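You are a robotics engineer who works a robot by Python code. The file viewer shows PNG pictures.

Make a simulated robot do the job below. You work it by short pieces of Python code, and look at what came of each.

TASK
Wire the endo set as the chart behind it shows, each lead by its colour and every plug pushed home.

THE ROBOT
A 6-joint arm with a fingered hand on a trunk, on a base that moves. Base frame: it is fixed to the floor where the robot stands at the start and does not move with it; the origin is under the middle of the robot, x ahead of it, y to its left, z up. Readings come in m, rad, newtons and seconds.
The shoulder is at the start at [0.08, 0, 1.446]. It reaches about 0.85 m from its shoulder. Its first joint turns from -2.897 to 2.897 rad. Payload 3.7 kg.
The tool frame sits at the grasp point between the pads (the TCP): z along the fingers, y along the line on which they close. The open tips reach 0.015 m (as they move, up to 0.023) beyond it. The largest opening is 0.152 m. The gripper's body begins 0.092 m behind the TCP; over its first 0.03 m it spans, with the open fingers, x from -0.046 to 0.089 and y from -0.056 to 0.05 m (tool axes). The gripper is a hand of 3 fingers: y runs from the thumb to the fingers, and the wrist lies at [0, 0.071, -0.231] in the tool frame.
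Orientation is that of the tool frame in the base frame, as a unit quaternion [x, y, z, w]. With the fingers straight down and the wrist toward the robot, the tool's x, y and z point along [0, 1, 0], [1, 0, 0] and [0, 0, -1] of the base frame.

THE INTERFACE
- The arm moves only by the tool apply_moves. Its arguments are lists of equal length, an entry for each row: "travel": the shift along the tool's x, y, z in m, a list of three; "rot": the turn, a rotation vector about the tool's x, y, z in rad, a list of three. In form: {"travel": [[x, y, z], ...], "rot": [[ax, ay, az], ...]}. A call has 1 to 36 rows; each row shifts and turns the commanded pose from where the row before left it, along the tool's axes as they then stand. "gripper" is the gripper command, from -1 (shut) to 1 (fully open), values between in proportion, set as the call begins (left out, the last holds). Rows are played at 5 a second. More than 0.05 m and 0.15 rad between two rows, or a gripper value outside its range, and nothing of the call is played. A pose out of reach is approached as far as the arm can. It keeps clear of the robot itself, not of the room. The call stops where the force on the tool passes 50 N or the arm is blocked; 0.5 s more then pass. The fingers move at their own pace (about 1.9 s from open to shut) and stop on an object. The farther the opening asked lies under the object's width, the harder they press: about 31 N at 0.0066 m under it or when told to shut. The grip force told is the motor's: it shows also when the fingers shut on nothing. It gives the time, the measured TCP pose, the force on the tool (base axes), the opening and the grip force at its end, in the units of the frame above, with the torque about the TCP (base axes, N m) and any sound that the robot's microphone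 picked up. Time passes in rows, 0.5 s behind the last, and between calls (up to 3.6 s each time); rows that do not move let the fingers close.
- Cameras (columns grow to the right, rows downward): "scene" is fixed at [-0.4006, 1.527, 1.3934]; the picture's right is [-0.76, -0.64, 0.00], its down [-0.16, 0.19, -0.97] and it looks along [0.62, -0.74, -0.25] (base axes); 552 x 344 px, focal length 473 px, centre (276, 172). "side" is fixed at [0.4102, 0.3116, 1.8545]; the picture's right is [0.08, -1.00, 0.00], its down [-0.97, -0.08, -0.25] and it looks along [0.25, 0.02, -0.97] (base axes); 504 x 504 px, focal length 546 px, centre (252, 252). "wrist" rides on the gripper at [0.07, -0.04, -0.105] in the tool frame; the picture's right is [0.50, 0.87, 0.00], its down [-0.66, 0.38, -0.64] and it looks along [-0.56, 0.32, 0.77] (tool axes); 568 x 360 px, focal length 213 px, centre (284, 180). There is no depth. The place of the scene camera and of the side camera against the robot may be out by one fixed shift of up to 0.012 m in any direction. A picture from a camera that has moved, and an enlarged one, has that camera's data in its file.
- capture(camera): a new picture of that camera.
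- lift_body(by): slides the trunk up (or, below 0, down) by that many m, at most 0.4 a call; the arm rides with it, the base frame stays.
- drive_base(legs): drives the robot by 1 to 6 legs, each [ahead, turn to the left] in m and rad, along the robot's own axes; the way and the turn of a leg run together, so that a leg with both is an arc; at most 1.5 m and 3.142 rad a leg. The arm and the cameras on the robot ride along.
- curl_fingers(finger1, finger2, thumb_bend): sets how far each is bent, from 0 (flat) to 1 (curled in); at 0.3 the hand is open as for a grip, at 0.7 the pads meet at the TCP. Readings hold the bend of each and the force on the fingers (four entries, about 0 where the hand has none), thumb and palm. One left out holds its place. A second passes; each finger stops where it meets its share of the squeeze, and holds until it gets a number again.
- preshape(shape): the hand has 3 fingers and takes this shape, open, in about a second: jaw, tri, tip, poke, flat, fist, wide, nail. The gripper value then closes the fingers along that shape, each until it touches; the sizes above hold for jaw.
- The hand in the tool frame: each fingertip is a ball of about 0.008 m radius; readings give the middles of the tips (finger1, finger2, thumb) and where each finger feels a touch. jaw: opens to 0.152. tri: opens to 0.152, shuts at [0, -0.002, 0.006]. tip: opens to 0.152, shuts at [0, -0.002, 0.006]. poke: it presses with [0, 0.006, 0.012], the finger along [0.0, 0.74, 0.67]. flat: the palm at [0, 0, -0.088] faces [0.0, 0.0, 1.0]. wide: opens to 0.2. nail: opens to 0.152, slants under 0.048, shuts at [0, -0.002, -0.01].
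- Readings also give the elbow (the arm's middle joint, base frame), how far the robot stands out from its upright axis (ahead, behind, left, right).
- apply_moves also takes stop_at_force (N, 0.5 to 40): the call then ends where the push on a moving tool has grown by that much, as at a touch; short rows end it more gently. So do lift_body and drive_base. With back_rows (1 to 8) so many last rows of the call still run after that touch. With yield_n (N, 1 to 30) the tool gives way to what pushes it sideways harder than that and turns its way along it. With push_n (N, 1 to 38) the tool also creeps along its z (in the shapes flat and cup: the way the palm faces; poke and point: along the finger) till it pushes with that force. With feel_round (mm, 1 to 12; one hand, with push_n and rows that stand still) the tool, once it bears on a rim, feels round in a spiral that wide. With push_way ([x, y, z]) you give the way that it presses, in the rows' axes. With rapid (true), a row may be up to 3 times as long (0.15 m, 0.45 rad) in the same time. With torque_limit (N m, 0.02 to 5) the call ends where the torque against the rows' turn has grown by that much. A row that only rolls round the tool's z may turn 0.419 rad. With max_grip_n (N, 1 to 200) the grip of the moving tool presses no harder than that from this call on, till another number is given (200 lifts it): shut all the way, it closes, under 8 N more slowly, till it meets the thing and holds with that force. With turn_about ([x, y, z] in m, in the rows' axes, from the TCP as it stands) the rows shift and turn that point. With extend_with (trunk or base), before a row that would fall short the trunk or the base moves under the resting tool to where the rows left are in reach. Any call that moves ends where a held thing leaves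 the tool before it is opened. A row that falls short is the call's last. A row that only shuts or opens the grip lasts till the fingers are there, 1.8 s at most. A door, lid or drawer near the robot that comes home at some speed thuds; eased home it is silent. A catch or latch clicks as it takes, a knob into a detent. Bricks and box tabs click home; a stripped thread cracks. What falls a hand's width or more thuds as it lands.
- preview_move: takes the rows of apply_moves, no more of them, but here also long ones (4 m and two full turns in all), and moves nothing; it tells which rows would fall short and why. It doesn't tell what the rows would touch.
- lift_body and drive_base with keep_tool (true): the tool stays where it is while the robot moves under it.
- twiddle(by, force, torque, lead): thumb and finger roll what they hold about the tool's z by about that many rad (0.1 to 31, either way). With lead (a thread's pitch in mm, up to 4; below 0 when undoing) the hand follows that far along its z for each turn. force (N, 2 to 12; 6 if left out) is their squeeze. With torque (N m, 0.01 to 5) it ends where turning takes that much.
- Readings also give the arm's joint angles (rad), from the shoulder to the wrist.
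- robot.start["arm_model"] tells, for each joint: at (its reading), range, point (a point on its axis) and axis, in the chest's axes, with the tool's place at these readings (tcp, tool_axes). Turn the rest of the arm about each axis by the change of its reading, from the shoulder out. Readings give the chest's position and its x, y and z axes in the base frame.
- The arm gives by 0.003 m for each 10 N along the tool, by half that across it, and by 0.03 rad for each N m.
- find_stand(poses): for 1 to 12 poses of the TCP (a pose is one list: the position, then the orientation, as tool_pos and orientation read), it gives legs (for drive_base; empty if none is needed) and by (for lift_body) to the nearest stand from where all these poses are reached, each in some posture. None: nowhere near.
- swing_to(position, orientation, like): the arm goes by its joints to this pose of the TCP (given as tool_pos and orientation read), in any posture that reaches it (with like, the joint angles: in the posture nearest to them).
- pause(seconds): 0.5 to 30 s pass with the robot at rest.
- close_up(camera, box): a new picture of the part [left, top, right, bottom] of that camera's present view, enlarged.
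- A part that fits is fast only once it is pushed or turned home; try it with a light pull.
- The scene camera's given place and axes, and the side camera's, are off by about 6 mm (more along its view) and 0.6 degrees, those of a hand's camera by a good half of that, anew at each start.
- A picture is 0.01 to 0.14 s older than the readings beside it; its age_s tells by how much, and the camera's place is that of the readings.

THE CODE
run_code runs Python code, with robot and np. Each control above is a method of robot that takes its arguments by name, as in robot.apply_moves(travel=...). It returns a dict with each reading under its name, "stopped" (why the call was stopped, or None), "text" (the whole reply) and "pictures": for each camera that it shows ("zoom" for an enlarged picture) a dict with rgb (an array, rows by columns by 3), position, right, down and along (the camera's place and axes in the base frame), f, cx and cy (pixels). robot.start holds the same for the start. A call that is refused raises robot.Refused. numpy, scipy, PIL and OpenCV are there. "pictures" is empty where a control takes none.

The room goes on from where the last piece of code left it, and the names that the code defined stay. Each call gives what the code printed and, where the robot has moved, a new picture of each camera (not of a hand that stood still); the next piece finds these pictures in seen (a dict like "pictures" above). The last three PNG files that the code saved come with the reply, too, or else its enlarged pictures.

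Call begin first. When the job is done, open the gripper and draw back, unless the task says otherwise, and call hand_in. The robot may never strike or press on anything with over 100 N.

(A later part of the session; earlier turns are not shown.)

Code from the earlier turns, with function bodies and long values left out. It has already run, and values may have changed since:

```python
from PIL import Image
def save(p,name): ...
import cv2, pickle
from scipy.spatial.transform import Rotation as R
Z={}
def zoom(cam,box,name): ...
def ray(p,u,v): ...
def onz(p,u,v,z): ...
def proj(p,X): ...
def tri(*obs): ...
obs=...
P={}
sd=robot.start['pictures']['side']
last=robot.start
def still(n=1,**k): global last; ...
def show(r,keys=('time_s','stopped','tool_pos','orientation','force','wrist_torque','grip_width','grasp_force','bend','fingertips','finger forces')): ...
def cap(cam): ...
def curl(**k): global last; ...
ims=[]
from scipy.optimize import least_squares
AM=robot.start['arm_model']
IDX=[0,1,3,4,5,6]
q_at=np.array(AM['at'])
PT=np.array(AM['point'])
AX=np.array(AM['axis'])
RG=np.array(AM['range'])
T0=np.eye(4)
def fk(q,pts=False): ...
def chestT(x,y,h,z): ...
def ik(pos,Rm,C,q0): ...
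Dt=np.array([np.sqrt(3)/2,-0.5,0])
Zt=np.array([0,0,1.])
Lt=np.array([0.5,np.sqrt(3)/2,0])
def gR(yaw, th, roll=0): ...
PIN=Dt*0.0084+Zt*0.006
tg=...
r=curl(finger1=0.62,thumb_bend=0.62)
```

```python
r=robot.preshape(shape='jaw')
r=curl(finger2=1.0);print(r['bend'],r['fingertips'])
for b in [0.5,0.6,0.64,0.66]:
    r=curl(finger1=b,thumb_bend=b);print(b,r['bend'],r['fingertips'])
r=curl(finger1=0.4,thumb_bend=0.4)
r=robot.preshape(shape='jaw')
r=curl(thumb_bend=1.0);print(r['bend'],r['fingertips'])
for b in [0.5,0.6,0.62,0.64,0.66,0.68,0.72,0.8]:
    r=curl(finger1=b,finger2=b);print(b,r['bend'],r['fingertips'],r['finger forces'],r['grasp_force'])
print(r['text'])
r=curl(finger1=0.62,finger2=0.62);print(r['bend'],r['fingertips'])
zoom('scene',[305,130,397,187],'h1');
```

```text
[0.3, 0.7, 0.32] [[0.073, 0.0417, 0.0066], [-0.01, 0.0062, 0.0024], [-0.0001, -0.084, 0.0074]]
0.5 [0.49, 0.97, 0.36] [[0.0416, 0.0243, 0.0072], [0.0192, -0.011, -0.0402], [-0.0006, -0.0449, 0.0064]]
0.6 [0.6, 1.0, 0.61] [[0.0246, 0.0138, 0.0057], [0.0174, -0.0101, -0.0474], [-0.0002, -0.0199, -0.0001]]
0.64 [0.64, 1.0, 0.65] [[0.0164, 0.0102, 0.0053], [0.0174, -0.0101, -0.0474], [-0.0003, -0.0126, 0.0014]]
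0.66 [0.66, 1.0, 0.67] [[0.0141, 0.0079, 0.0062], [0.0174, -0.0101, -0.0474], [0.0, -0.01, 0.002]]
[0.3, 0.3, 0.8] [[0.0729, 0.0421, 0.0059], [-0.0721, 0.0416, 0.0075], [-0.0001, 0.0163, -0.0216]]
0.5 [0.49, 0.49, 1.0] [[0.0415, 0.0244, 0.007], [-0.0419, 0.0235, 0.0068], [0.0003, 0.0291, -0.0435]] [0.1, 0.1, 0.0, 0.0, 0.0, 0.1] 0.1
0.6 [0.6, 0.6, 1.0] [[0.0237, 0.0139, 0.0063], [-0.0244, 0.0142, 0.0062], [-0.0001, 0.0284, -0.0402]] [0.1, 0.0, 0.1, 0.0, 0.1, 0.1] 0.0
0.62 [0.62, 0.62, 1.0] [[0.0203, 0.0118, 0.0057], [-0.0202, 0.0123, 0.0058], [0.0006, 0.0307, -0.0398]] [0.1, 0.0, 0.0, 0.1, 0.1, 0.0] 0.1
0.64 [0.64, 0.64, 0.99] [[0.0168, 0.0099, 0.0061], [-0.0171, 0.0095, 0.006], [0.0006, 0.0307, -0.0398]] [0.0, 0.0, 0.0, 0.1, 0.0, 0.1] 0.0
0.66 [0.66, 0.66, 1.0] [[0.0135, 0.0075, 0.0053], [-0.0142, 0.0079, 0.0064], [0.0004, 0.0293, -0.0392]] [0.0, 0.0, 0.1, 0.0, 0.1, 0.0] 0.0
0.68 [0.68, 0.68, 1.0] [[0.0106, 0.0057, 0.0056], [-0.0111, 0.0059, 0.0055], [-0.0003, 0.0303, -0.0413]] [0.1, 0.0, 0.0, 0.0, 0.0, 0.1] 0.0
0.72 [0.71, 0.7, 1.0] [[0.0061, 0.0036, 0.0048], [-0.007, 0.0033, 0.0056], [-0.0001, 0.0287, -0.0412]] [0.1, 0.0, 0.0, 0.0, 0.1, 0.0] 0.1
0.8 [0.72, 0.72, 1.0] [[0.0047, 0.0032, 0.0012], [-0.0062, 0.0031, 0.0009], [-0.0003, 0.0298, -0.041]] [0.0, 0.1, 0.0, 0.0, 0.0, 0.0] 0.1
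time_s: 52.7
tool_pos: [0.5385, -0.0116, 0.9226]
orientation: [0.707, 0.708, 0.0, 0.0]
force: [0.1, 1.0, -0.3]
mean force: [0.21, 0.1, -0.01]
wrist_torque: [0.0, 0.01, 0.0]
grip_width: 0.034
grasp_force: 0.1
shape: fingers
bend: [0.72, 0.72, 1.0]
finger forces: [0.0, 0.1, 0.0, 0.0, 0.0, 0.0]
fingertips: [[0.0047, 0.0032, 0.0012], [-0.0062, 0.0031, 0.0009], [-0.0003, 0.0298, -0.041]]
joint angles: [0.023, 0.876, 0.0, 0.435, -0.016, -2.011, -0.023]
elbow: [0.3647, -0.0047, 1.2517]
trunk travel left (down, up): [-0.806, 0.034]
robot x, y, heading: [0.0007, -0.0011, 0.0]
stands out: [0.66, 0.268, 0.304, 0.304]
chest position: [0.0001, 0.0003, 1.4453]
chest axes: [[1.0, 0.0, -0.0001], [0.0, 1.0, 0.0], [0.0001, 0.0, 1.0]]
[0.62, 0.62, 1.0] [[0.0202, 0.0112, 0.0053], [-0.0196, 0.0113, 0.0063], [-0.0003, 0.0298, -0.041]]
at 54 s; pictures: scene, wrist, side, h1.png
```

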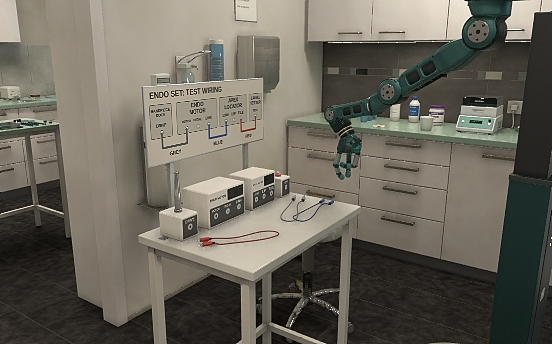

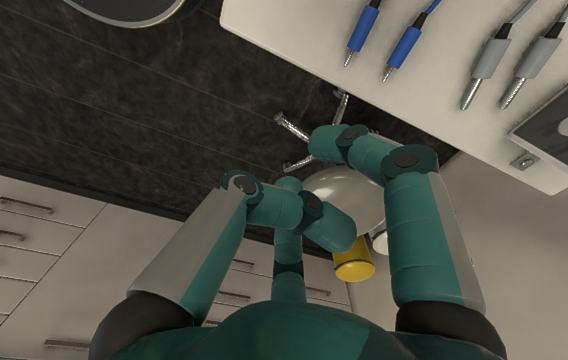

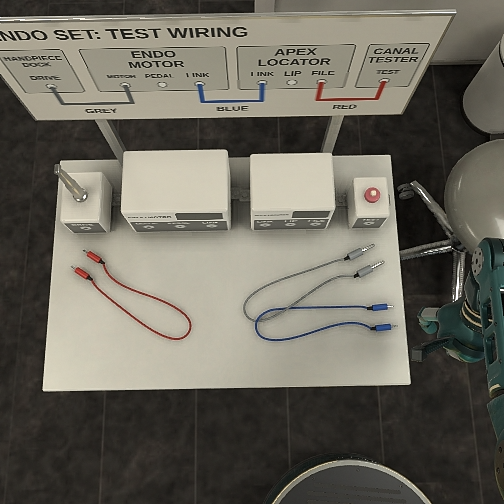

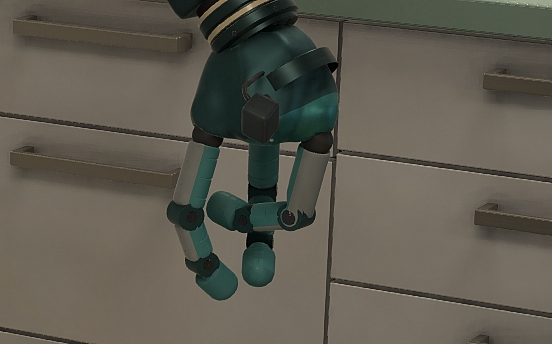

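```python
Dt=np.array([0,1.,0]); Lt=np.array([-1.,0,0]); PIN=Dt*0.0084+Zt*0.006
print(np.linalg.det(gR(0,28)), gR(0,28))
TH=28
for C in [(0.07,0.34,0.1,1.38),(0.07,0.34,0.1,1.44),(0.09,0.2,0.1,1.42)]:
    print(C)
    for k,(p,y) in tg.items():
        M=gR(y,TH);q,e=ik(np.array(p)-M@PIN,M,chestT(*C),[0,0.7,0,0.8,0,-1.5,0]);q2,e2=ik(np.array(p)+[0,0,0.08]-M@PIN,M,chestT(*C),q);print(' ',k,q.round(2),round(e,4),q2.round(2),round(e2,4))
# handpiece top and box tops
sc=robot.start['pictures']['scene']
print(tri((sc,176.5,172),(sd,58,168)))
print(tri((sc,178,208),(sd,80,196)))
print(tri((sc,209,197),(sd,122,205)))
print(tri((sc,252,181),(sd,251,208)))
print(tri((sc,146,167),(sd,33,120)),tri((sc,263,136),(sd,407,115)))
```

```text
1.0000000000000002 [[ 0.      0.8829  0.4695]
 [ 1.      0.      0.    ]
 [ 0.      0.4695 -0.8829]]
(0.07, 0.34, 0.1, 1.38)
  b1 [ 0.55  0.56  0.    0.99  0.18 -1.66  1.04] 0.0 [ 0.55  0.56  0.    1.29  0.19 -1.96  1.09] 0.0
  b2 [ 0.61  0.43  0.    1.22  0.17 -1.78  0.91] 0.0 [ 0.6   0.44  0.    1.48  0.17 -2.01  0.97] 0.0112
  g1 [ 0.42  0.93  0.    0.24  0.14 -1.32  0.68] 0.0041 [ 0.42  0.78  0.    0.88  0.14 -1.81  0.75] 0.0
  r1 [-0.37  0.8   0.    0.52 -0.12 -1.49 -0.61] 0.0 [-0.37  0.72  0.    1.   -0.13 -1.89 -0.66] 0.0
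  r2 [-0.44  0.66  0.    0.8  -0.11 -1.64 -0.56] 0.0 [-0.44  0.64  0.    1.16 -0.12 -1.97 -0.6 ] 0.0
  DRIVE [-0.47  1.    0.    0.24  0.1  -1.41  0.44] 0.0036 [-0.47  0.86  0.    0.84  0.1  -1.89  0.49] 0.0
  MOTOR [-0.25  0.68  0.    0.9   0.05 -1.78  0.26] 0.0 [-0.26  0.69  0.    1.14  0.06 -2.01  0.29] 0.0143
  LINK1 [-0.02  0.61  0.    1.04  0.   -1.85  0.02] 0.0 [-0.02  0.61  0.    1.25  0.   -2.01  0.02] 0.0259
  LINK2 [ 0.19  0.64  0.    0.97 -0.04 -1.82 -0.19] 0.0 [ 0.19  0.66  0.    1.18 -0.04 -2.01 -0.21] 0.0195
  FILE [ 0.37  0.78  0.    0.7  -0.08 -1.67 -0.37] 0.0 [ 0.37  0.75  0.    1.05 -0.08 -2.   -0.4 ] 0.0
  TEST [ 0.54  1.    0.    0.24 -0.11 -1.36 -0.49] 0.0175 [ 0.54  1.    0.    0.54 -0.11 -1.72 -0.54] 0.0
(0.07, 0.34, 0.1, 1.44)
  b1 [ 0.55  0.68  0.    0.53  0.19 -1.32  0.97] 0.0 [ 0.55  0.56  0.    1.08  0.18 -1.74  1.05] 0.0
  b2 [ 0.61  0.47  0.    0.91  0.16 -1.52  0.87] 0.0 [ 0.61  0.43  0.    1.3   0.17 -1.86  0.93] 0.0
  g1 [ 0.42  0.83  0.    0.24  0.16 -1.15  0.63] 0.0292 [ 0.42  0.86  0.    0.47  0.14 -1.49  0.71] 0.0
  r1 [-0.37  0.83  0.    0.24 -0.14 -1.17 -0.56] 0.0209 [-0.37  0.75  0.    0.7  -0.12 -1.62 -0.63] 0.0
  r2 [-0.44  0.82  0.    0.24 -0.12 -1.21 -0.51] 0.0078 [-0.44  0.64  0.    0.92 -0.11 -1.74 -0.57] 0.0
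  DRIVE [-0.46  0.9   0.    0.24  0.1  -1.24  0.42] 0.0259 [-0.47  0.93  0.    0.46  0.09 -1.58  0.46] 0.0
  MOTOR [-0.25  0.81  0.    0.39  0.05 -1.4   0.24] 0.0 [-0.25  0.67  0.    0.99  0.06 -1.87  0.27] 0.0
  LINK1 [-0.02  0.67  0.    0.69  0.   -1.57  0.02] 0.0 [-0.02  0.6   0.    1.12  0.   -1.93  0.02] 0.0
  LINK2 [ 0.19  0.73  0.    0.56 -0.04 -1.5  -0.18] 0.0 [ 0.19  0.64  0.    1.05 -0.04 -1.9  -0.2 ] 0.0
  FILE [ 0.37  0.88  0.    0.24 -0.08 -1.28 -0.33] 0.0111 [ 0.37  0.76  0.    0.82 -0.08 -1.77 -0.38] 0.0
  TEST [ 0.53  0.9   0.    0.24 -0.12 -1.2  -0.46] 0.0401 [ 0.54  1.03  0.    0.24 -0.11 -1.41 -0.5 ] 0.0111
(0.09, 0.2, 0.1, 1.42)
  b1 [ 0.26  0.35  0.    1.2   0.2  -1.6   1.32] 0.0 [ 0.26  0.35  0.    1.5   0.21 -1.9   1.38] 0.0
  b2 [ 0.3   0.21  0.    1.4   0.2  -1.69  1.21] 0.0 [ 0.3   0.23  0.    1.68  0.21 -1.98  1.28] 0.0
  g1 [ 0.15  0.68  0.    0.61  0.18 -1.41  0.96] 0.0 [ 0.15  0.59  0.    1.09  0.18 -1.79  1.03] 0.0
  r1 [-0.61  0.88  0.    0.24 -0.09 -1.16 -0.33] 0.0518 [-0.6   1.01  0.    0.24 -0.08 -1.37 -0.37] 0.0211
  r2 [-0.67  0.88  0.    0.24 -0.08 -1.18 -0.28] 0.0435 [-0.67  1.01  0.    0.24 -0.07 -1.4  -0.31] 0.0129
  DRIVE [-0.67  0.95  0.    0.24  0.16 -1.16  0.57] 0.0653 [-0.67  1.08  0.    0.24  0.14 -1.35  0.62] 0.0386
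  MOTOR [-0.51  0.93  0.    0.24  0.11 -1.28  0.46] 0.0209 [-0.51  0.92  0.    0.56  0.1  -1.66  0.51] 0.0
  LINK1 [-0.3   0.73  0.    0.64  0.06 -1.57  0.3 ] 0.0 [-0.3   0.67  0.    1.07  0.07 -1.94  0.32] 0.0
  LINK2 [-0.1   0.62  0.    0.86  0.02 -1.69  0.1 ] 0.0 [-0.1   0.6   0.    1.2   0.02 -2.01  0.11] 0.0008
  FILE [ 0.1   0.62  0.    0.86 -0.02 -1.69 -0.1 ] 0.0 [ 0.1   0.59  0.    1.21 -0.02 -2.01 -0.1 ] 0.0005
  TEST [ 0.3   0.73  0.    0.63 -0.06 -1.57 -0.29] 0.0 [ 0.3   0.67  0.    1.06 -0.07 -1.93 -0.32] 0.0
(array([0.7347, 0.652 , 1.0327]), array([0.0002, 0.0002]))
(array([0.7316, 0.6531, 0.9165]), array([0.0028, 0.0028]))
(array([0.7044, 0.5605, 0.9398]), array([0.0075, 0.0075]))
(array([0.7197, 0.3359, 0.9407]), array([0.0034, 0.0034]))
(array([0.8124, 0.704 , 1.0445]), array([0.0028, 0.0028])) (array([0.8668, 0.098 , 1.0527]), array([0.0049, 0.0049]))
at 54 s; pictures: none, as the robot has not moved
```

```python
from scipy.spatial.transform import Slerp
def pose(r=None):
    r=r or last
    return np.array(r['tool_pos']),R.from_quat(r['orientation']).as_matrix()
def chest(r=None):
    r=r or last
    T=np.eye(4);T[:3,:3]=R.from_matrix(np.array(r['chest axes']).T).as_matrix();T[:3,3]=r['chest position'];return T
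def rows(ways,step=0.025,astep=0.1):
    p,M=pose();tr=[];ro=[];ps=[]
    for p1,M1 in ways:
        p1=np.array(p1,float); M1=M if M1 is None else M1
        rv=R.from_matrix(M.T@M1).as_rotvec()
        n=max(1,int(np.ceil(max(np.linalg.norm(p1-p)/step,np.linalg.norm(rv)/astep))))
        dp=(p1-p)/n;dM=R.from_rotvec(rv/n).as_matrix()
        for i in range(n):
            tr.append((M.T@dp).tolist());ro.append((rv/n).tolist());M=M@dM;p=p+dp;ps.append((p,M))
    return tr,ro,ps
def check(ways,**k):
    tr,ro,ps=rows(ways,**k);q=last['joint angles'];C=chest();worst=0
    for p,M in ps:
        q,e=ik(p,M,C,q);worst=max(worst,e)
    return round(worst,4),q.round(2)
def go(ways,step=0.025,astep=0.1,quiet=False,**k):
    global last
    tr,ro,ps=rows(ways,step,astep)
    for i in range(0,len(tr),36):
        last=robot.apply_moves(travel=tr[i:i+36],rot=ro[i:i+36],**k)
        if last['stopped']: break
    p,M=pose()
    if not quiet: print('t',last['time_s'],'stop',last['stopped'],'pos',p,'err mm',((p-ps[-1][0])*1000).round(1),'deg',np.degrees(R.from_matrix(M@ps[-1][1].T).as_rotvec()).round(2),'F',last['force'],'q',last['joint angles'],'chest z',last['chest position'][2],snd(last))
    return last
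def snd(r):
    return [l for l in r['text'].split('\n') if any(w in l.lower() for w in ['sound','click','thud','heard','short','left the','slid'])]
def at(pt,yaw,th=None,roll=0,off=None):
    M=gR(yaw,TH if th is None else th,roll);return np.array(pt,float)-M@(PIN if off is None else off),M
w=[at([0.53,0,0.96],0,35)]
print(check(w))
w=[at([0.53,0,0.96],0,40)]
print(check(w))
go(w)
print(last['stands out'])
```

```text
(np.float64(0.0393), array([ 0.  ,  0.2 ,  0.  ,  1.75, -0.  , -2.01, -0.  ]))
(np.float64(0.0359), array([ 0.  ,  0.16,  0.  ,  1.8 ,  0.  , -1.96, -0.  ]))
t 54.0 stop None pos [ 0.5385 -0.0116  0.9227] err mm [ 18.8 -11.6 -36.5] deg [-0.03 40.    0.08] F [-0.8, 1.5, 0.4] q [0.023, 0.876, 0.0, 0.435, -0.016, -2.011, -0.023] chest z 1.4453 ['out of reach, approached as far as the arm can: row 1 (row 1: joint 5 at its end (1 is at the shoulder); short by 0.007 m and 0.087 rad)']
[0.66, 0.268, 0.304, 0.304]
at 54 s; pictures: scene, wrist, side
```

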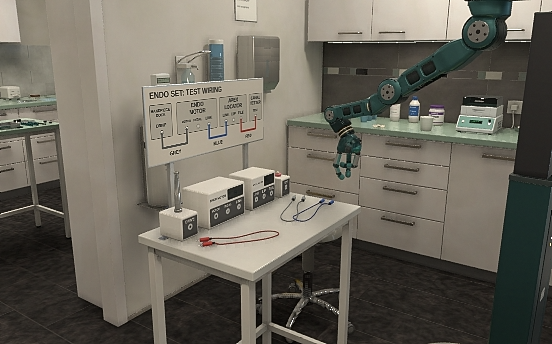

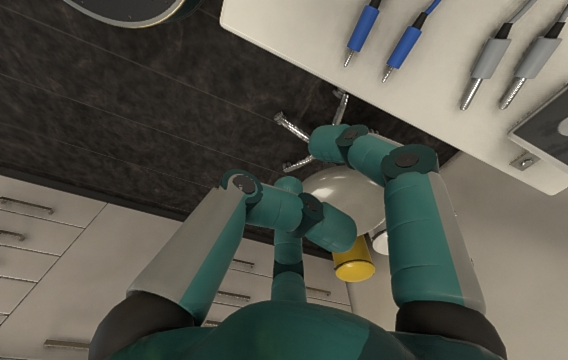

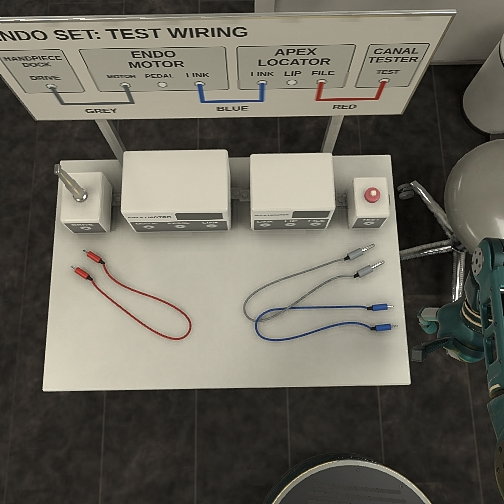

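```python
def qway(q1,n=12):
    q0=np.array(last['joint angles']);C=chest();p,M=pose();F0=C@fk(q0)
    ws=[]
    for s in np.linspace(0,1,n+1)[1:]:
        F=C@fk(q0+(np.array(q1)-q0)*s); ws.append((F[:3,3]+(p-F0[:3,3]),F[:3,:3]))
    return ws
ws=qway([0,0.25,0,1.55,0,-1.95,0])
print([w[0] for w in ws], check(ws))
go(ws)
print(last['stands out'])
```

```text
[array([ 0.5427, -0.0107,  0.9151]), array([ 0.5459, -0.0097,  0.9087]), array([ 0.548 , -0.0087,  0.9036]), array([ 0.5491, -0.0077,  0.8997]), array([ 0.5492, -0.0067,  0.8971]), array([ 0.5483, -0.0056,  0.8958]), array([ 0.5464, -0.0046,  0.8957]), array([ 0.5435, -0.0035,  0.897 ]), array([ 0.5396, -0.0024,  0.8996]), array([ 0.5348, -0.0014,  0.9036]), array([ 0.529 , -0.0004,  0.9089]), array([0.5223, 0.0006, 0.9155])] (np.float64(0.0), array([-0.  ,  0.25,  0.  ,  1.55,  0.  , -1.95,  0.  ]))
t 56.8 stop None pos [0.5196 0.0002 0.9173] err mm [-2.7 -0.4  1.8] deg [ 0.09 -0.27 -0.31] F [-0.4, 0.2, -0.5] q [0.0, 0.246, 0.0, 1.56, 0.003, -1.951, 0.005] chest z 1.4458 []
[0.548, 0.268, 0.304, 0.304]
at 57 s; pictures: scene, wrist, side
```

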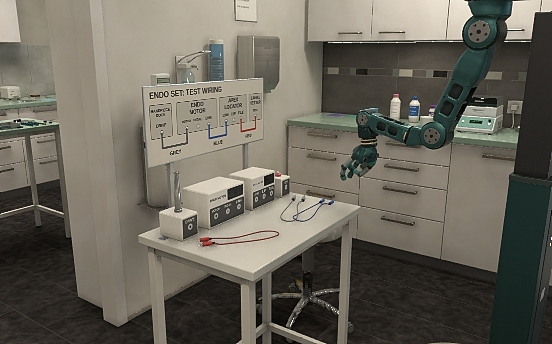

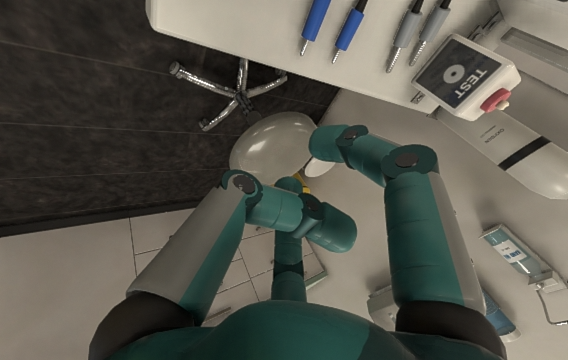

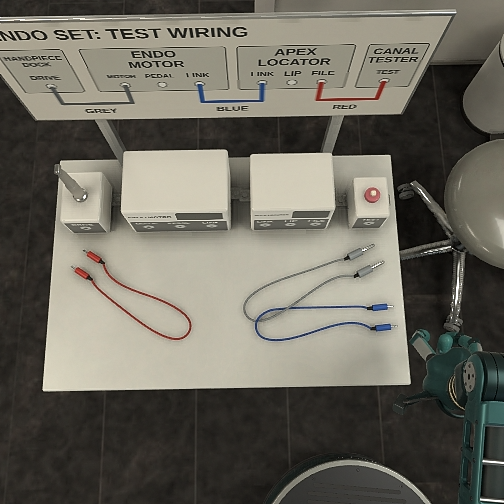

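```python
def wrap(a): return (a+np.pi)%(2*np.pi)-np.pi
def drive_to(x,y,h,back=False):
    global last
    x0,y0,h0=last['robot x, y, heading']
    a=np.arctan2(y-y0,x-x0);d=np.hypot(x-x0,y-y0)
    if back: a=wrap(a+np.pi);d=-d
    last=robot.drive_base(legs=[[0,float(wrap(a-h0))],[float(d),0],[0,float(wrap(h-a))]])
    print(last['stopped'],last['robot x, y, heading'],last['tool_pos'],last['chest position'],snd(last))
drive_to(0.09,0.25,0.05)
```

```text
None [0.082, 0.2575, 0.07] [0.601, 0.289, 0.9161] [0.0817, 0.2527, 1.4465] []
at 65 s; pictures: scene, wrist, side
```

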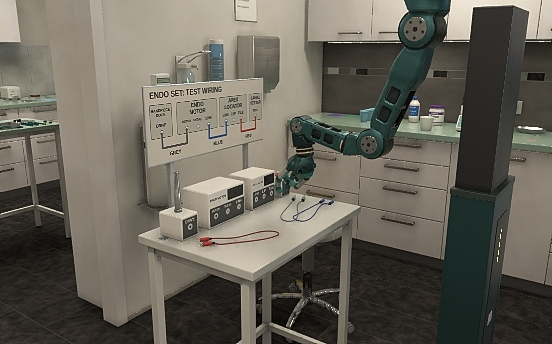

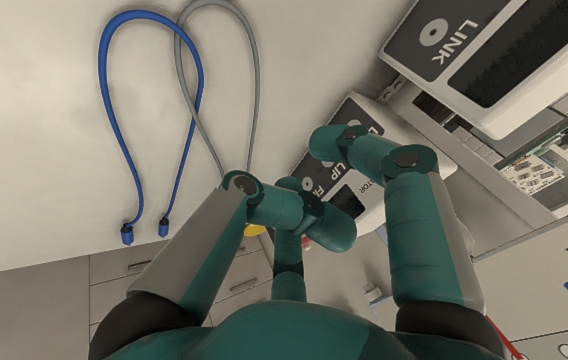

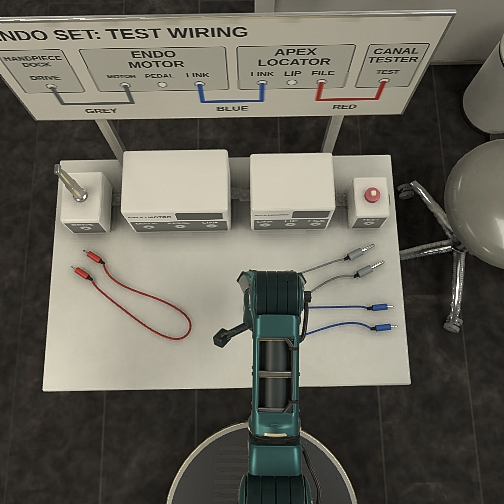

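```python
YAW=5.6
nrm=np.array([np.cos(np.radians(YAW)),np.sin(np.radians(YAW)),0]);lft=np.array([-nrm[1],nrm[0],0]);up=np.array([0,0,1.])
SOCK=['DRIVE','MOTOR','PEDAL','LINK1','LINK2','LIP','FILE','TEST']
def zoom_at(cam,X,half=None,base=None):
    p=base or cap(cam);H,W=p['rgb'].shape[:2];u,v=proj(p,X)
    hw=half or W/12; hh=hw*H/W
    l=min(max(u-hw,0),W-2*hw);t=min(max(v-hh,0),H-2*hh)
    return robot.close_up(camera=cam,box=[int(l),int(t),int(l+2*hw),int(t+2*hh)])['pictures']['zoom']
def projN(p,X):
    d=X-p['position'];z=d@p['along']
    return p['cx']+p['f']*(d@p['right'])/z,p['cy']+p['f']*(d@p['down'])/z
def rect(p,X,e1,e2,half=0.025,res=0.0001):
    g=np.arange(-half,half+res/2,res);A,B=np.meshgrid(g,g)
    u,v=projN(p,np.array(X)+A[...,None]*e1+B[...,None]*e2)
    return cv2.remap(np.asarray(p['rgb']).astype(np.uint8),(u-0.5).astype(np.float32),(v-0.5).astype(np.float32),cv2.INTER_LINEAR),g
w=[at([0.63,0.345,0.89],YAW,30)];print(check(w));go(w)
b=cap('wrist');ims=[]
for k in ['LINK1','LINK2','LIP']:
    print(k,proj(b,P[k]))
    z=zoom_at('wrist',P[k],base=b);ims.append(rect(z,P[k],-lft,-up)[0])
Image.fromarray(np.hstack(ims)).save('r.png')
```

```text
(np.float64(0.0), array([-0.13,  0.35,  0.  ,  1.32,  0.02, -1.84,  0.1 ]))
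t 65.9 stop None pos [0.621  0.3429 0.8911] err mm [ 1.2 -1.1  0.1] deg [ 0.16 -0.13  0.4 ] F [0.1, -0.5, 0.6] q [-0.12, 0.346, 0.0, 1.318, 0.017, -1.834, 0.087] chest z 1.4465 []
LINK1 [392.4198 103.1553]
LINK2 [318.7636 183.7339]
LIP [295.2443 209.3999]
at 66 s; pictures: scene, wrist, side, r.png
```

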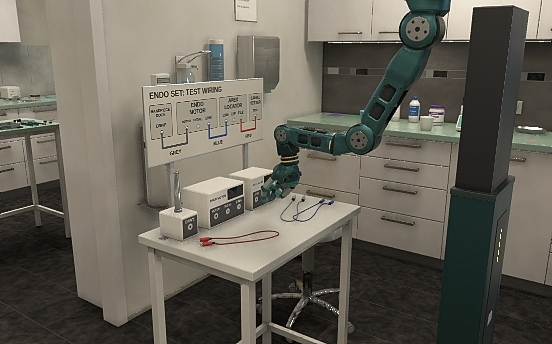

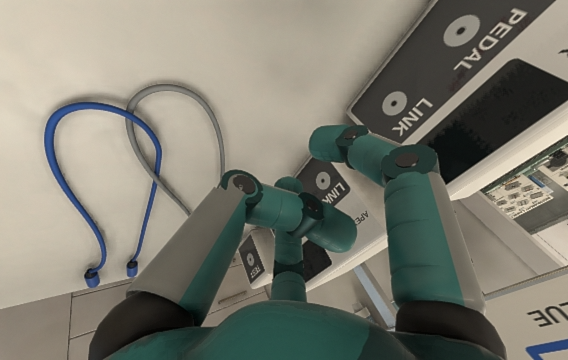

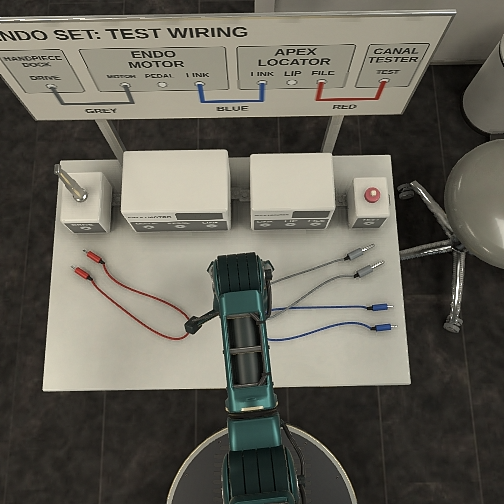

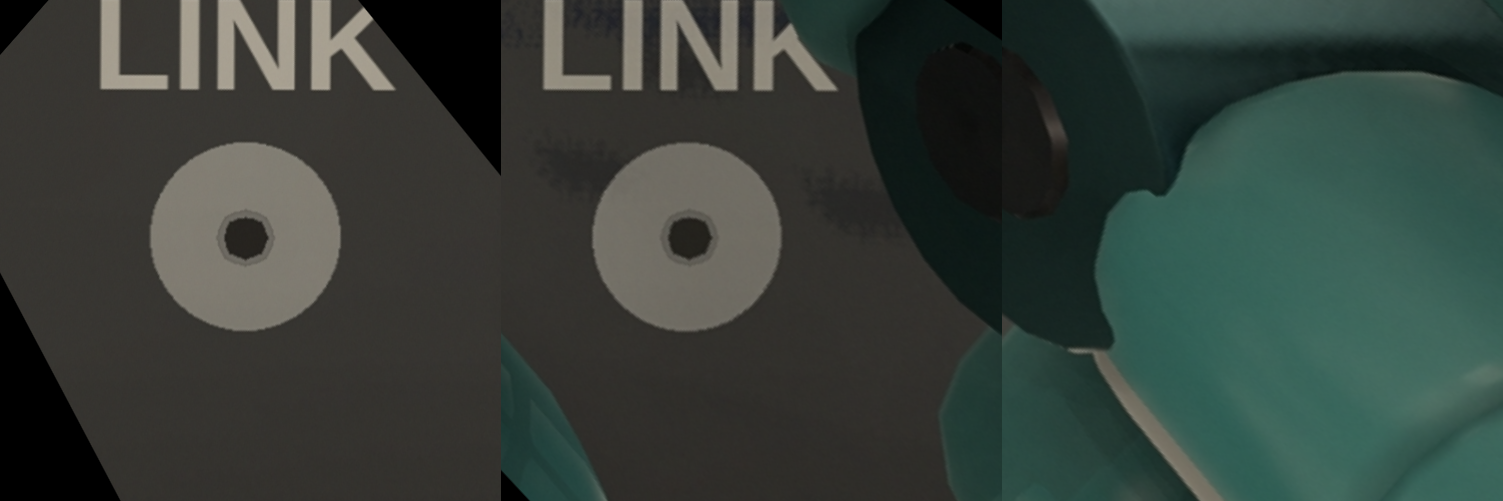

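```python
def find_ring(z,X):
    im,g=rect(z,X,-lft,-up,half=0.024);gr=cv2.GaussianBlur(im[...,0].astype(np.float32),(0,0),2)
    yy,xx=np.mgrid[-125:126,-125:126];rr=np.hypot(xx,yy)
    tm=(rr<95).astype(np.float32);tm[rr<24]=0
    m=cv2.matchTemplate(gr,tm,cv2.TM_CCOEFF_NORMED);_,sc_,_,loc=cv2.minMaxLoc(m)
    if sc_<0.75: return None
    c=np.array(loc,float)+125
    from scipy.ndimage import map_coordinates
    pts=[];rs=np.arange(70,125,0.5)
    for a in np.linspace(0,2*np.pi,72,endpoint=False):
        pr=map_coordinates(gr,[c[1]+rs*np.sin(a),c[0]+rs*np.cos(a)],order=1);d=np.gradient(pr);i=d.argmin()
        pts.append(c+rs[i]*np.array([np.cos(a),np.sin(a)]))
    pts=np.array(pts,np.float32);(cx,cy),(a1,a2),ang=cv2.fitEllipse(pts)
    e=np.abs(np.linalg.norm(pts-[cx,cy],axis=1)-(a1+a2)/4).max()
    if e>6: return None
    Y=np.array(X)-lft*(g[0]+cx*1e-4)-up*(g[0]+cy*1e-4)
    return Y,(a1+a2)/2*0.1,sc_
OB=[]
def observe(names=SOCK):
    b=cap('wrist');out=[]
    for k in names:
        if (P[k]-b['position'])@b['along']<0.03: continue
        u,v=proj(b,P[k])
        if not(15<u<553 and 15<v<345) or np.linalg.norm(P[k]-b['position'])>0.33: continue
        dist=(P[k]-b['position'])@b['along']
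        z=zoom_at('wrist',P[k],base=b,half=max(47,213*0.035/dist));f=find_ring(z,P[k])
        if f is None: continue
        cam=np.c_[z['right'],z['down'],z['along']];d=cam.T@(f[0]-z['position'])
        OB.append(dict(k=k,pos=np.array(z['position']),cam=cam,xy=d[:2]/d[2],tp=pose(),dia=f[1],dist=d[2],base=tuple(last['robot x, y, heading'])));out.append((k,round(f[1],1)))
    return out
print(observe())
for pt,y,t,ro in [([0.64,0.38,0.87],5,30,0),([0.62,0.33,0.88],35,30,0),([0.63,0.27,0.90],45,35,0),([0.65,0.25,0.87],5,28,0),([0.63,0.30,0.87],-30,30,0),([0.62,0.33,0.91],-15,50,0),([0.62,0.22,0.89],10,45,15),([0.63,0.30,0.87],10,30,-15),([0.60,0.2,0.87],-50,28,0)]:
    w=[at(pt,y,t,ro)];c=check(w)
    if c[0]>0.001: print('skip',pt,c);continue
    go(w,quiet=True);still(2);print(pt,last['stopped'],last['force'],observe())
Image.fromarray(cap('wrist')['rgb']).save('w.png')
```

```text
[('PEDAL', 18.8), ('LINK1', 18.9), ('LINK2', 18.9)]
[0.64, 0.38, 0.87] None [0.5, 0.1, -0.8] [('PEDAL', 18.7)]
[0.62, 0.33, 0.88] None [-0.1, -0.4, -0.8] [('MOTOR', 19.3), ('PEDAL', 19.2)]
[0.63, 0.27, 0.9] None [-0.2, -0.3, 0.2] [('PEDAL', 19.2), ('LINK1', 19.3), ('LINK2', 19.2)]
[0.65, 0.25, 0.87] None [-0.4, 0.0, 0.4] [('LINK2', 18.8)]
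[0.63, 0.3, 0.87] None [0.5, -0.1, -0.2] [('LINK2', 17.9)]
[0.62, 0.33, 0.91] None [-0.2, 0.6, -0.4] [('LINK2', 18.6)]
[0.62, 0.22, 0.89] None [0.6, -0.6, -0.6] [('LINK2', 19.1)]
[0.63, 0.3, 0.87] None [-0.3, 0.0, -0.2] [('LINK1', 19.0), ('LIP', 18.9)]
[0.6, 0.2, 0.87] None [0.5, -0.2, 0.2] [('FILE', 18.0)]
at 85 s; pictures: scene, wrist, side, w.png
```

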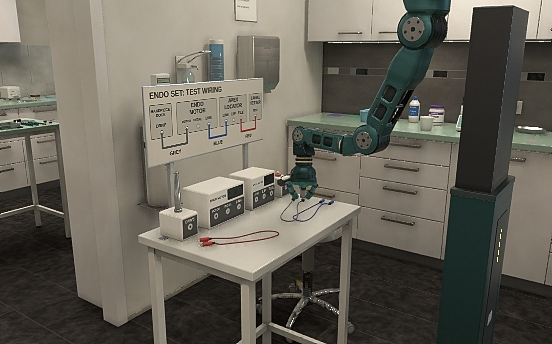

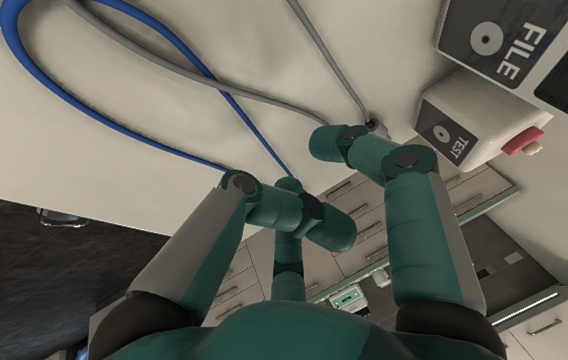

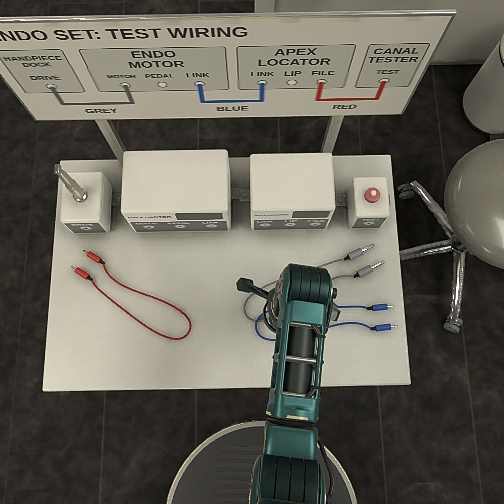

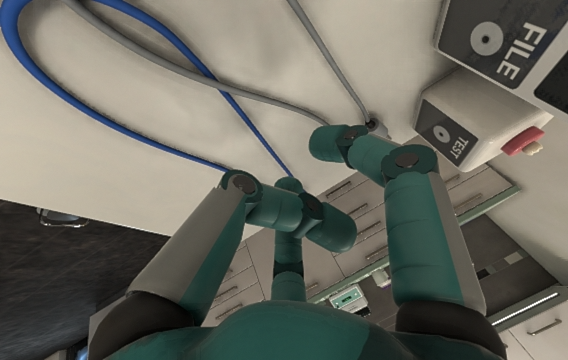

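```python
for o in OB[::3]:
    p,M=o['tp'];print(o['k'],M.T@(o['pos']-p),(M.T@o['cam'])[:,2])
def bundle(OBs,fixcam=None):
    names=sorted(set(o['k'] for o in OBs))
    def res(x,full=True):
        dt=x[:3];dR=R.from_rotvec(x[3:6]).as_matrix();D=x[6];r=[]
        for o in OBs:
            X=x[7+3*names.index(o['k']):][:3]
            d=dR.T@(o['cam'].T@(X-o['pos'])-dt)
            r+=list((d[:2]/d[2]-o['xy'])*d[2]/0.0004)
            r.append((o['dia']/o['dist']*d[2]/(D+(2.2 if o['k'] in('DRIVE','MOTOR') else 0)*0)-1)/(0.006 if o['k'] not in ('DRIVE','MOTOR') else 10))
        if not full: return np.array(r).reshape(-1,3)
        r+=list(x[:3]/0.004)+list(x[3:6]/0.007)
        if fixcam is not None: r+=list((x[:6]-fixcam)/1e-5)
        for i,k in enumerate(names): r+=list((x[7+3*i:][:3]-P[k])/0.015)
        return np.array(r)
    x0=np.r_[np.zeros(6),19,np.concatenate([P[k] for k in names])]
    s=least_squares(res,x0,x_scale=np.r_[np.ones(6)*1e-3,1,np.ones(3*len(names))*1e-3])
    sd_=np.sqrt(np.diag(np.linalg.inv(s.jac.T@s.jac)))
    print('cam',s.x[:7],sd_[:7])
    for i,k in enumerate(names): print(k,s.x[7+3*i:][:3],'d',(s.x[7+3*i:][:3]-P[k])*1000,'sd',sd_[7+3*i:][:3]*1000)
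    print('rms',res(s.x,False).std(0))
    return s.x[:6],{k:s.x[7+3*i:][:3] for i,k in enumerate(names)}
CAM,S=bundle(OB)
```

```text
PEDAL [ 0.0709 -0.0419 -0.1047] [-0.559   0.3227  0.7637]
PEDAL [ 0.0716 -0.0416 -0.1041] [-0.5585  0.3207  0.765 ]
PEDAL [ 0.0714 -0.0402 -0.1045] [-0.5564  0.3237  0.7652]
LINK2 [ 0.0719 -0.0405 -0.106 ] [-0.5599  0.3204  0.764 ]
LINK2 [ 0.0714 -0.0421 -0.1056] [-0.5586  0.3234  0.7638]
FILE [ 0.071  -0.0428 -0.105 ] [-0.5604  0.3207  0.7635]
cam [-0.004   0.0016  0.0031  0.0053  0.0003 -0.0067 20.0884] [0.0011 0.0011 0.0008 0.0032 0.0043 0.0032 0.0714]
FILE [0.7373 0.2128 0.8569] d [10.887  -3.0219 -7.4279] sd [1.2613 1.0213 1.2826]
LINK1 [0.7175 0.409  0.8575] d [10.4556 -2.7592 -7.9289] sd [0.7778 0.7734 1.1266]
LINK2 [0.7285 0.3081 0.8571] d [11.3745 -2.7653 -7.8718] sd [0.4337 0.6853 0.9948]
LIP [0.7333 0.2604 0.8571] d [11.5761 -3.1294 -7.7734] sd [1.4002 1.0403 1.0788]
MOTOR [0.6993 0.5237 0.8596] d [ 3.7149 -6.5997 -6.1123] sd [10.2255 10.0237  4.7446]
PEDAL [0.7118 0.469  0.857 ] d [10.7198 -2.1353 -8.6843] sd [0.9075 0.747  1.2104]
rms [0.6815 0.6636 0.5092]
at 85 s; pictures: none, as the robot has not moved
```

```python
SHIFT=np.mean([S[k]-P[k] for k in ['LINK1','LINK2','PEDAL','LIP','FILE']],0);print(SHIFT)
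P0=dict(P)
for k in P: P[k]=P0[k]+SHIFT
for k in ['LINK1','LINK2','PEDAL','LIP','FILE']: P[k]=S[k]
MT=np.mean([o['tp'][1].T@(o['pos']-o['tp'][0]) for o in OB],0)
MR=R.from_matrix([o['tp'][1].T@o['cam'] for o in OB]).mean().as_matrix();print(MT,MR)
# corrections of the fixed cameras (shift, then a small turn fitted on the sockets)
FC={}
for cam,pre in [('scene','s'),('side','d')]:
    ob=[(Z[n],u,v,P[k]) for k in ['LINK1','LINK2','PEDAL','LIP','FILE','DRIVE','MOTOR','TEST'] for n,u,v in obs[k] if n[0]==pre]
    def res(x):
        dR=R.from_rotvec(x[3:]).as_matrix();r=[]
        for p,u,v,X in ob:
            q=dict(p,position=p['position']+SHIFT+x[:3],right=dR@p['right'],down=dR@p['down'],along=dR@p['along']);r+=list(proj(q,X)-[u,v])
        return np.r_[r,x[:3]/0.006,x[3:]/0.01]
    s=least_squares(res,np.zeros(6),x_scale=1e-3);FC[cam]=s.x;print(cam,s.x,res(s.x)[:-6].std())
def fix(p,cam):
    q=dict(p)
    if cam=='wrist':
        Cm=np.c_[p['right'],p['down'],p['along']];q['position']=np.array(p['position'])+Cm@CAM[:3];C2=Cm@R.from_rotvec(CAM[3:6]).as_matrix()
        q['right'],q['down'],q['along']=C2.T
        q['toolR']=Cm@MR.T;q['toolp']=np.array(p['position'])-q['toolR']@MT
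    else:
        x=FC[cam];dR=R.from_rotvec(x[3:]).as_matrix();q['position']=p['position']+SHIFT+x[:3]
        for a in ['right','down','along']: q[a]=dR@p[a]
    return q
def capf(cam): return fix(cap(cam),cam)
def zf(cam,X,half=None):
    b=capf(cam);return fix(zoom_at(cam,X,half,base=b),cam)
w=[at([0.55,0.16,0.88],-70),at([0.49,0.16,0.87],-85),at([0.49,0.16,0.845],-85)];print(check(w));go(w)
go([at([0.49,0.16,0.812],-85)],step=0.002,stop_at_force=2.5)
print(last['text'])
p,M=pose();print([p+M@np.array(t) for t in last['fingertips']])
r=still(3);p,M=pose();print(r['mean force'],[p+M@np.array(t) for t in last['fingertips']])
z=zf('scene',p);save(z,'a.png')
```

```text
[ 0.011  -0.0028 -0.0079]
[ 0.0716 -0.0415 -0.1049] [[ 0.5    -0.6619 -0.5585]
 [ 0.866   0.3818  0.3229]
 [-0.0005 -0.6451  0.7641]]
scene [ 0.0001 -0.0005 -0.0006 -0.0015  0.0014  0.0004] 0.434354537152709
side [-0.0003  0.0006  0.0013 -0.0003 -0.0004 -0.0001] 0.7839575386346316
(np.float64(0.0), array([ 0.2 ,  0.08,  0.  ,  1.53,  0.21, -1.65,  1.37]))
t 87.5 stop None pos [0.4909 0.1714 0.8488] err mm [1.8 1.2 2.4] deg [ 0.3   0.48 -0.27] F [0.5, 0.0, 0.3] q [0.197, 0.093, 0.0, 1.518, 0.208, -1.663, 1.375] chest z 1.4457 []
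t 90.0 stop stopped in row 10: the force on the tool changed by as much as was asked; the commanded pose now lies on the row's line, as far along as the tool got pos [0.4901 0.1708 0.8303] err mm [ 1.   0.6 16.9] deg [-0.16  0.13 -0.19] F [-0.7, 0.3, 1.7] q [0.197, 0.091, 0.0, 1.456, 0.202, -1.592, 1.36] chest z 1.4457 []
time_s: 90.0
tool_pos: [0.4901, 0.1708, 0.8303]
orientation: [0.969, 0.041, 0.009, 0.243]
force: [-0.7, 0.3, 1.7]
wrist_torque: [-0.04, -0.01, 0.03]
grip_width: 0.0387
grasp_force: 0.0
shape: fingers
bend: [0.62, 0.62, 1.0]
finger forces: [0.8, 0.1, 0.1, 0.0, 0.0, 0.0]
fingertips: [[0.0198, 0.0117, 0.0055], [-0.0212, 0.012, 0.0063], [-0.0003, 0.0298, -0.041]]
touch: [[0.0219, 0.0064, 0.0163], -, -]
joint angles: [0.197, 0.091, 0.0, 1.456, 0.202, -1.592, 1.36]
elbow: [0.2262, 0.2503, 1.1124]
joints allow a turn about the tool's z of: [1.396, -1.222]
trunk travel left (down, up): [-0.806, 0.034]
robot x, y, heading: [0.082, 0.2575, 0.072]
stands out: [0.495, 0.268, 0.304, 0.304]
chest position: [0.0823, 0.2521, 1.4457]
chest axes: [[0.9976, 0.0695, 0.0], [-0.0695, 0.9976, 0.0], [0.0, 0.0, 1.0]]
stopped in row 10: the force on the tool changed by as much as was asked; the commanded pose now lies on the row's line, as far along as the tool got
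[array([0.5109, 0.1596, 0.8309]), array([0.4701, 0.1555, 0.8305]), array([0.4905, 0.1639, 0.8805])]
[-0.08, 0.03, 0.39] [array([0.5091, 0.1596, 0.8308]), array([0.4683, 0.1555, 0.8304]), array([0.4887, 0.1639, 0.8804])]
at 91 s; pictures: scene, wrist, side, a.png
```

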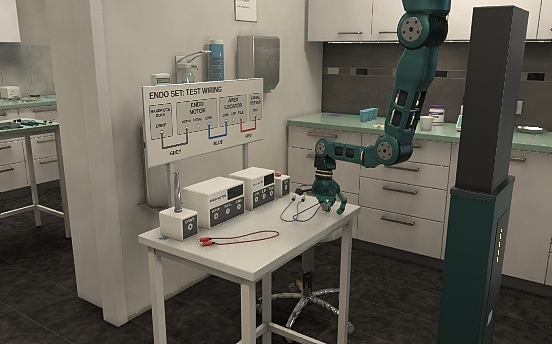

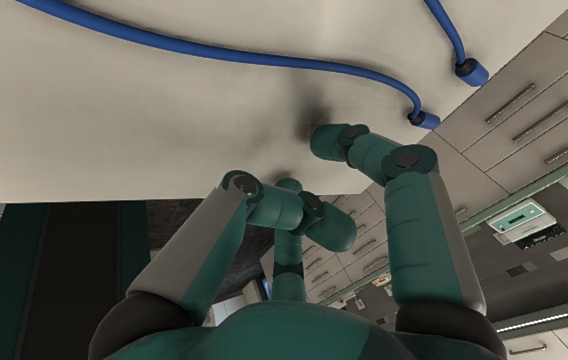

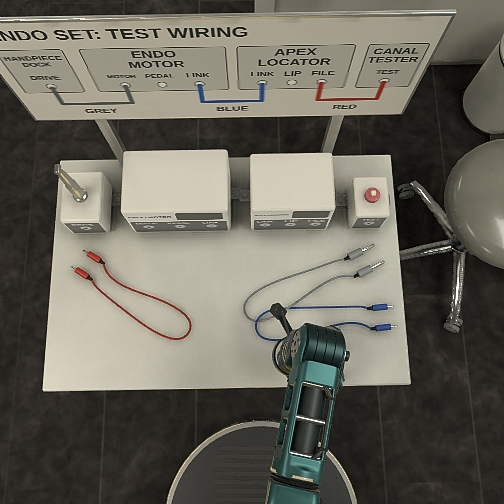

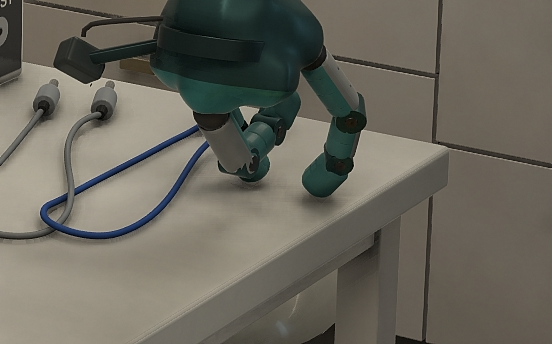

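```python
ZP=0.8238
def ortho(p,X,yaw,half=0.04,res=0.00016,grid=True):
    y=np.radians(yaw);f=np.array([np.cos(y),np.sin(y),0]);rt=np.array([np.sin(y),-np.cos(y),0])
    im,g=rect(p,X,rt,-f,half,res);im=np.ascontiguousarray(im);c=(len(g)-1)/2
    if grid:
        for k in np.arange(-half,half+1e-6,0.01):
            i=int(round(c+k/res))
            for j in np.arange(-half,half+1e-6,0.01):
                cv2.drawMarker(im,(i,int(round(c+j/res))),(255,255,0) if abs(k)+abs(j)>1e-6 else (255,0,255),cv2.MARKER_CROSS,5 if abs(k)+abs(j)>1e-6 else 14,1)
    return im
def opt(X,yaw,u,v,half=0.04,res=0.00016):
    y=np.radians(yaw);f=np.array([np.cos(y),np.sin(y),0]);rt=np.array([np.sin(y),-np.cos(y),0])
    return np.array(X)+rt*(u*res-half)-f*(v*res-half)
d4=fix(Z['d4'],'side')
for n,a,b in [('b1',(263,390),(326,384)),('b2',(276,476),(341,469)),('g1',(165,175),(219,149)),('g2',(205,249),(259,222))]:
    A=onz(d4,*a,ZP);B=onz(d4,*b,ZP);print(n,(A+B)/2,np.linalg.norm(A-B),np.degrees(np.arctan2(*(B-A)[1::-1])))
    if n=='b1': C1=(A+B)/2;Y1=np.degrees(np.arctan2(*(B-A)[1::-1]))
go([at([0.49,0.16,0.87],-85),at(C1+[0,0,0.045],Y1)]);r=curl(finger1=0.625,finger2=0.625);still(2)
zw=zf('wrist',C1,70)
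Image.fromarray(np.hstack([ortho(d4,C1,Y1),ortho(zw,C1,Y1)])).save('o.png');save(zw,'a.png')
```

```text
b1 [0.5939 0.0801 0.8238] 0.02860278192365141 -80.05960942593644
b2 [0.556  0.0731 0.8238] 0.02929652084622591 -79.41493337859568
g1 [0.6946 0.1293 0.8238] 0.028300406351781323 -59.61678281267415
g2 [0.6614 0.1099 0.8238] 0.028297460225857923 -59.01084339444007
t 92.8 stop None pos [0.5932 0.0898 0.8735] err mm [ 1.1 -0.3  3.3] deg [0.1  0.31 0.27] F [0.1, 0.0, 0.1] q [0.353, 0.452, 0.0, 1.082, 0.188, -1.632, 1.112] chest z 1.4457 []
at 94 s; pictures: scene, wrist, side, o.png, a.png
```

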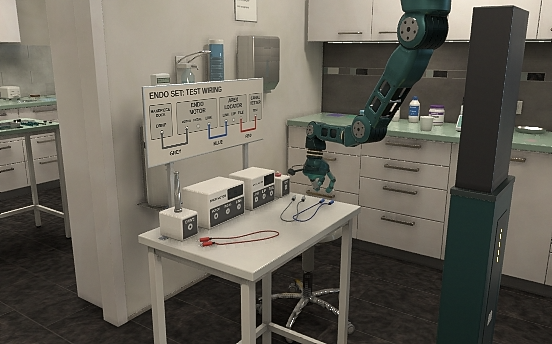

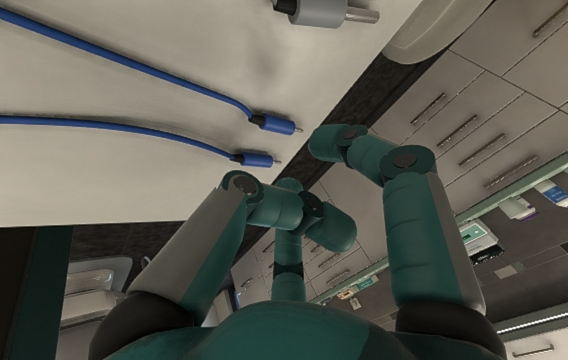

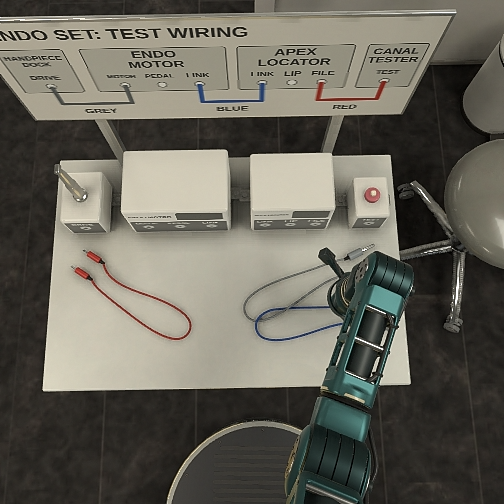

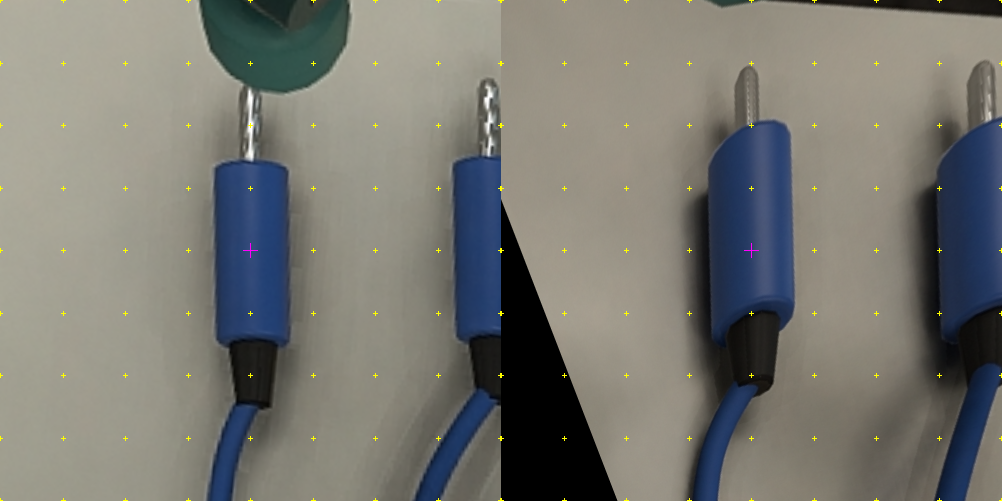

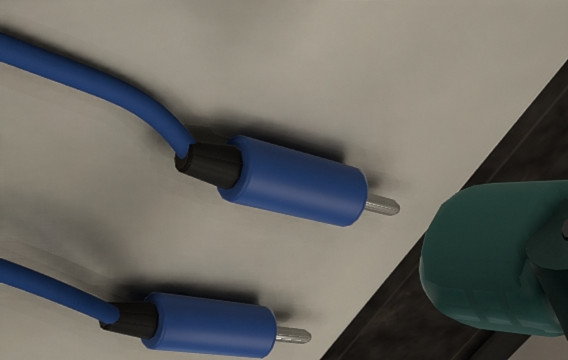

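```python
def hv(yaw): y=np.radians(yaw);return np.array([np.cos(y),np.sin(y),0])
def tips(r=None):
    r=r or last;p,M=pose(r);return np.array([p+M@np.array(t) for t in r['fingertips']])
Y1=-79.2;G=C1+hv(Y1)*(0.002-0.002)
go([at([G[0],G[1],0.846],Y1)],step=0.01)
go([at([G[0],G[1],0.8312],Y1)],step=0.002,stop_at_force=3)
still(2);print(tips(),last['finger forces'],last.get('touch'),last['mean force'])
save(zf('wrist',C1,70),'a.png');save(zf('scene',C1),'b.png')
```

```text
t 95.2 stop None pos [0.5912 0.0906 0.8454] err mm [-0.8  0.5 -2. ] deg [-0.09 -0.43 -0.17] F [0.6, -0.2, 0.1] q [0.356, 0.463, 0.0, 0.962, 0.188, -1.515, 1.079] chest z 1.4457 []
t 97.0 stop None pos [0.591  0.0904 0.8328] err mm [-1.   0.3  0.2] deg [-0.24  0.03 -0.17] F [-0.4, 0.0, 0.3] q [0.351, 0.485, 0.0, 0.866, 0.183, -1.449, 1.073] chest z 1.4457 []
[[0.613  0.0813 0.8336]
 [0.5729 0.0731 0.8331]
 [0.5922 0.0835 0.8831]] [0.0, 0.0, 0.0, 0.1, 0.0, 0.1] None [0.26, 0.24, 0.18]
at 98 s; pictures: scene, wrist, side, a.png, b.png
```

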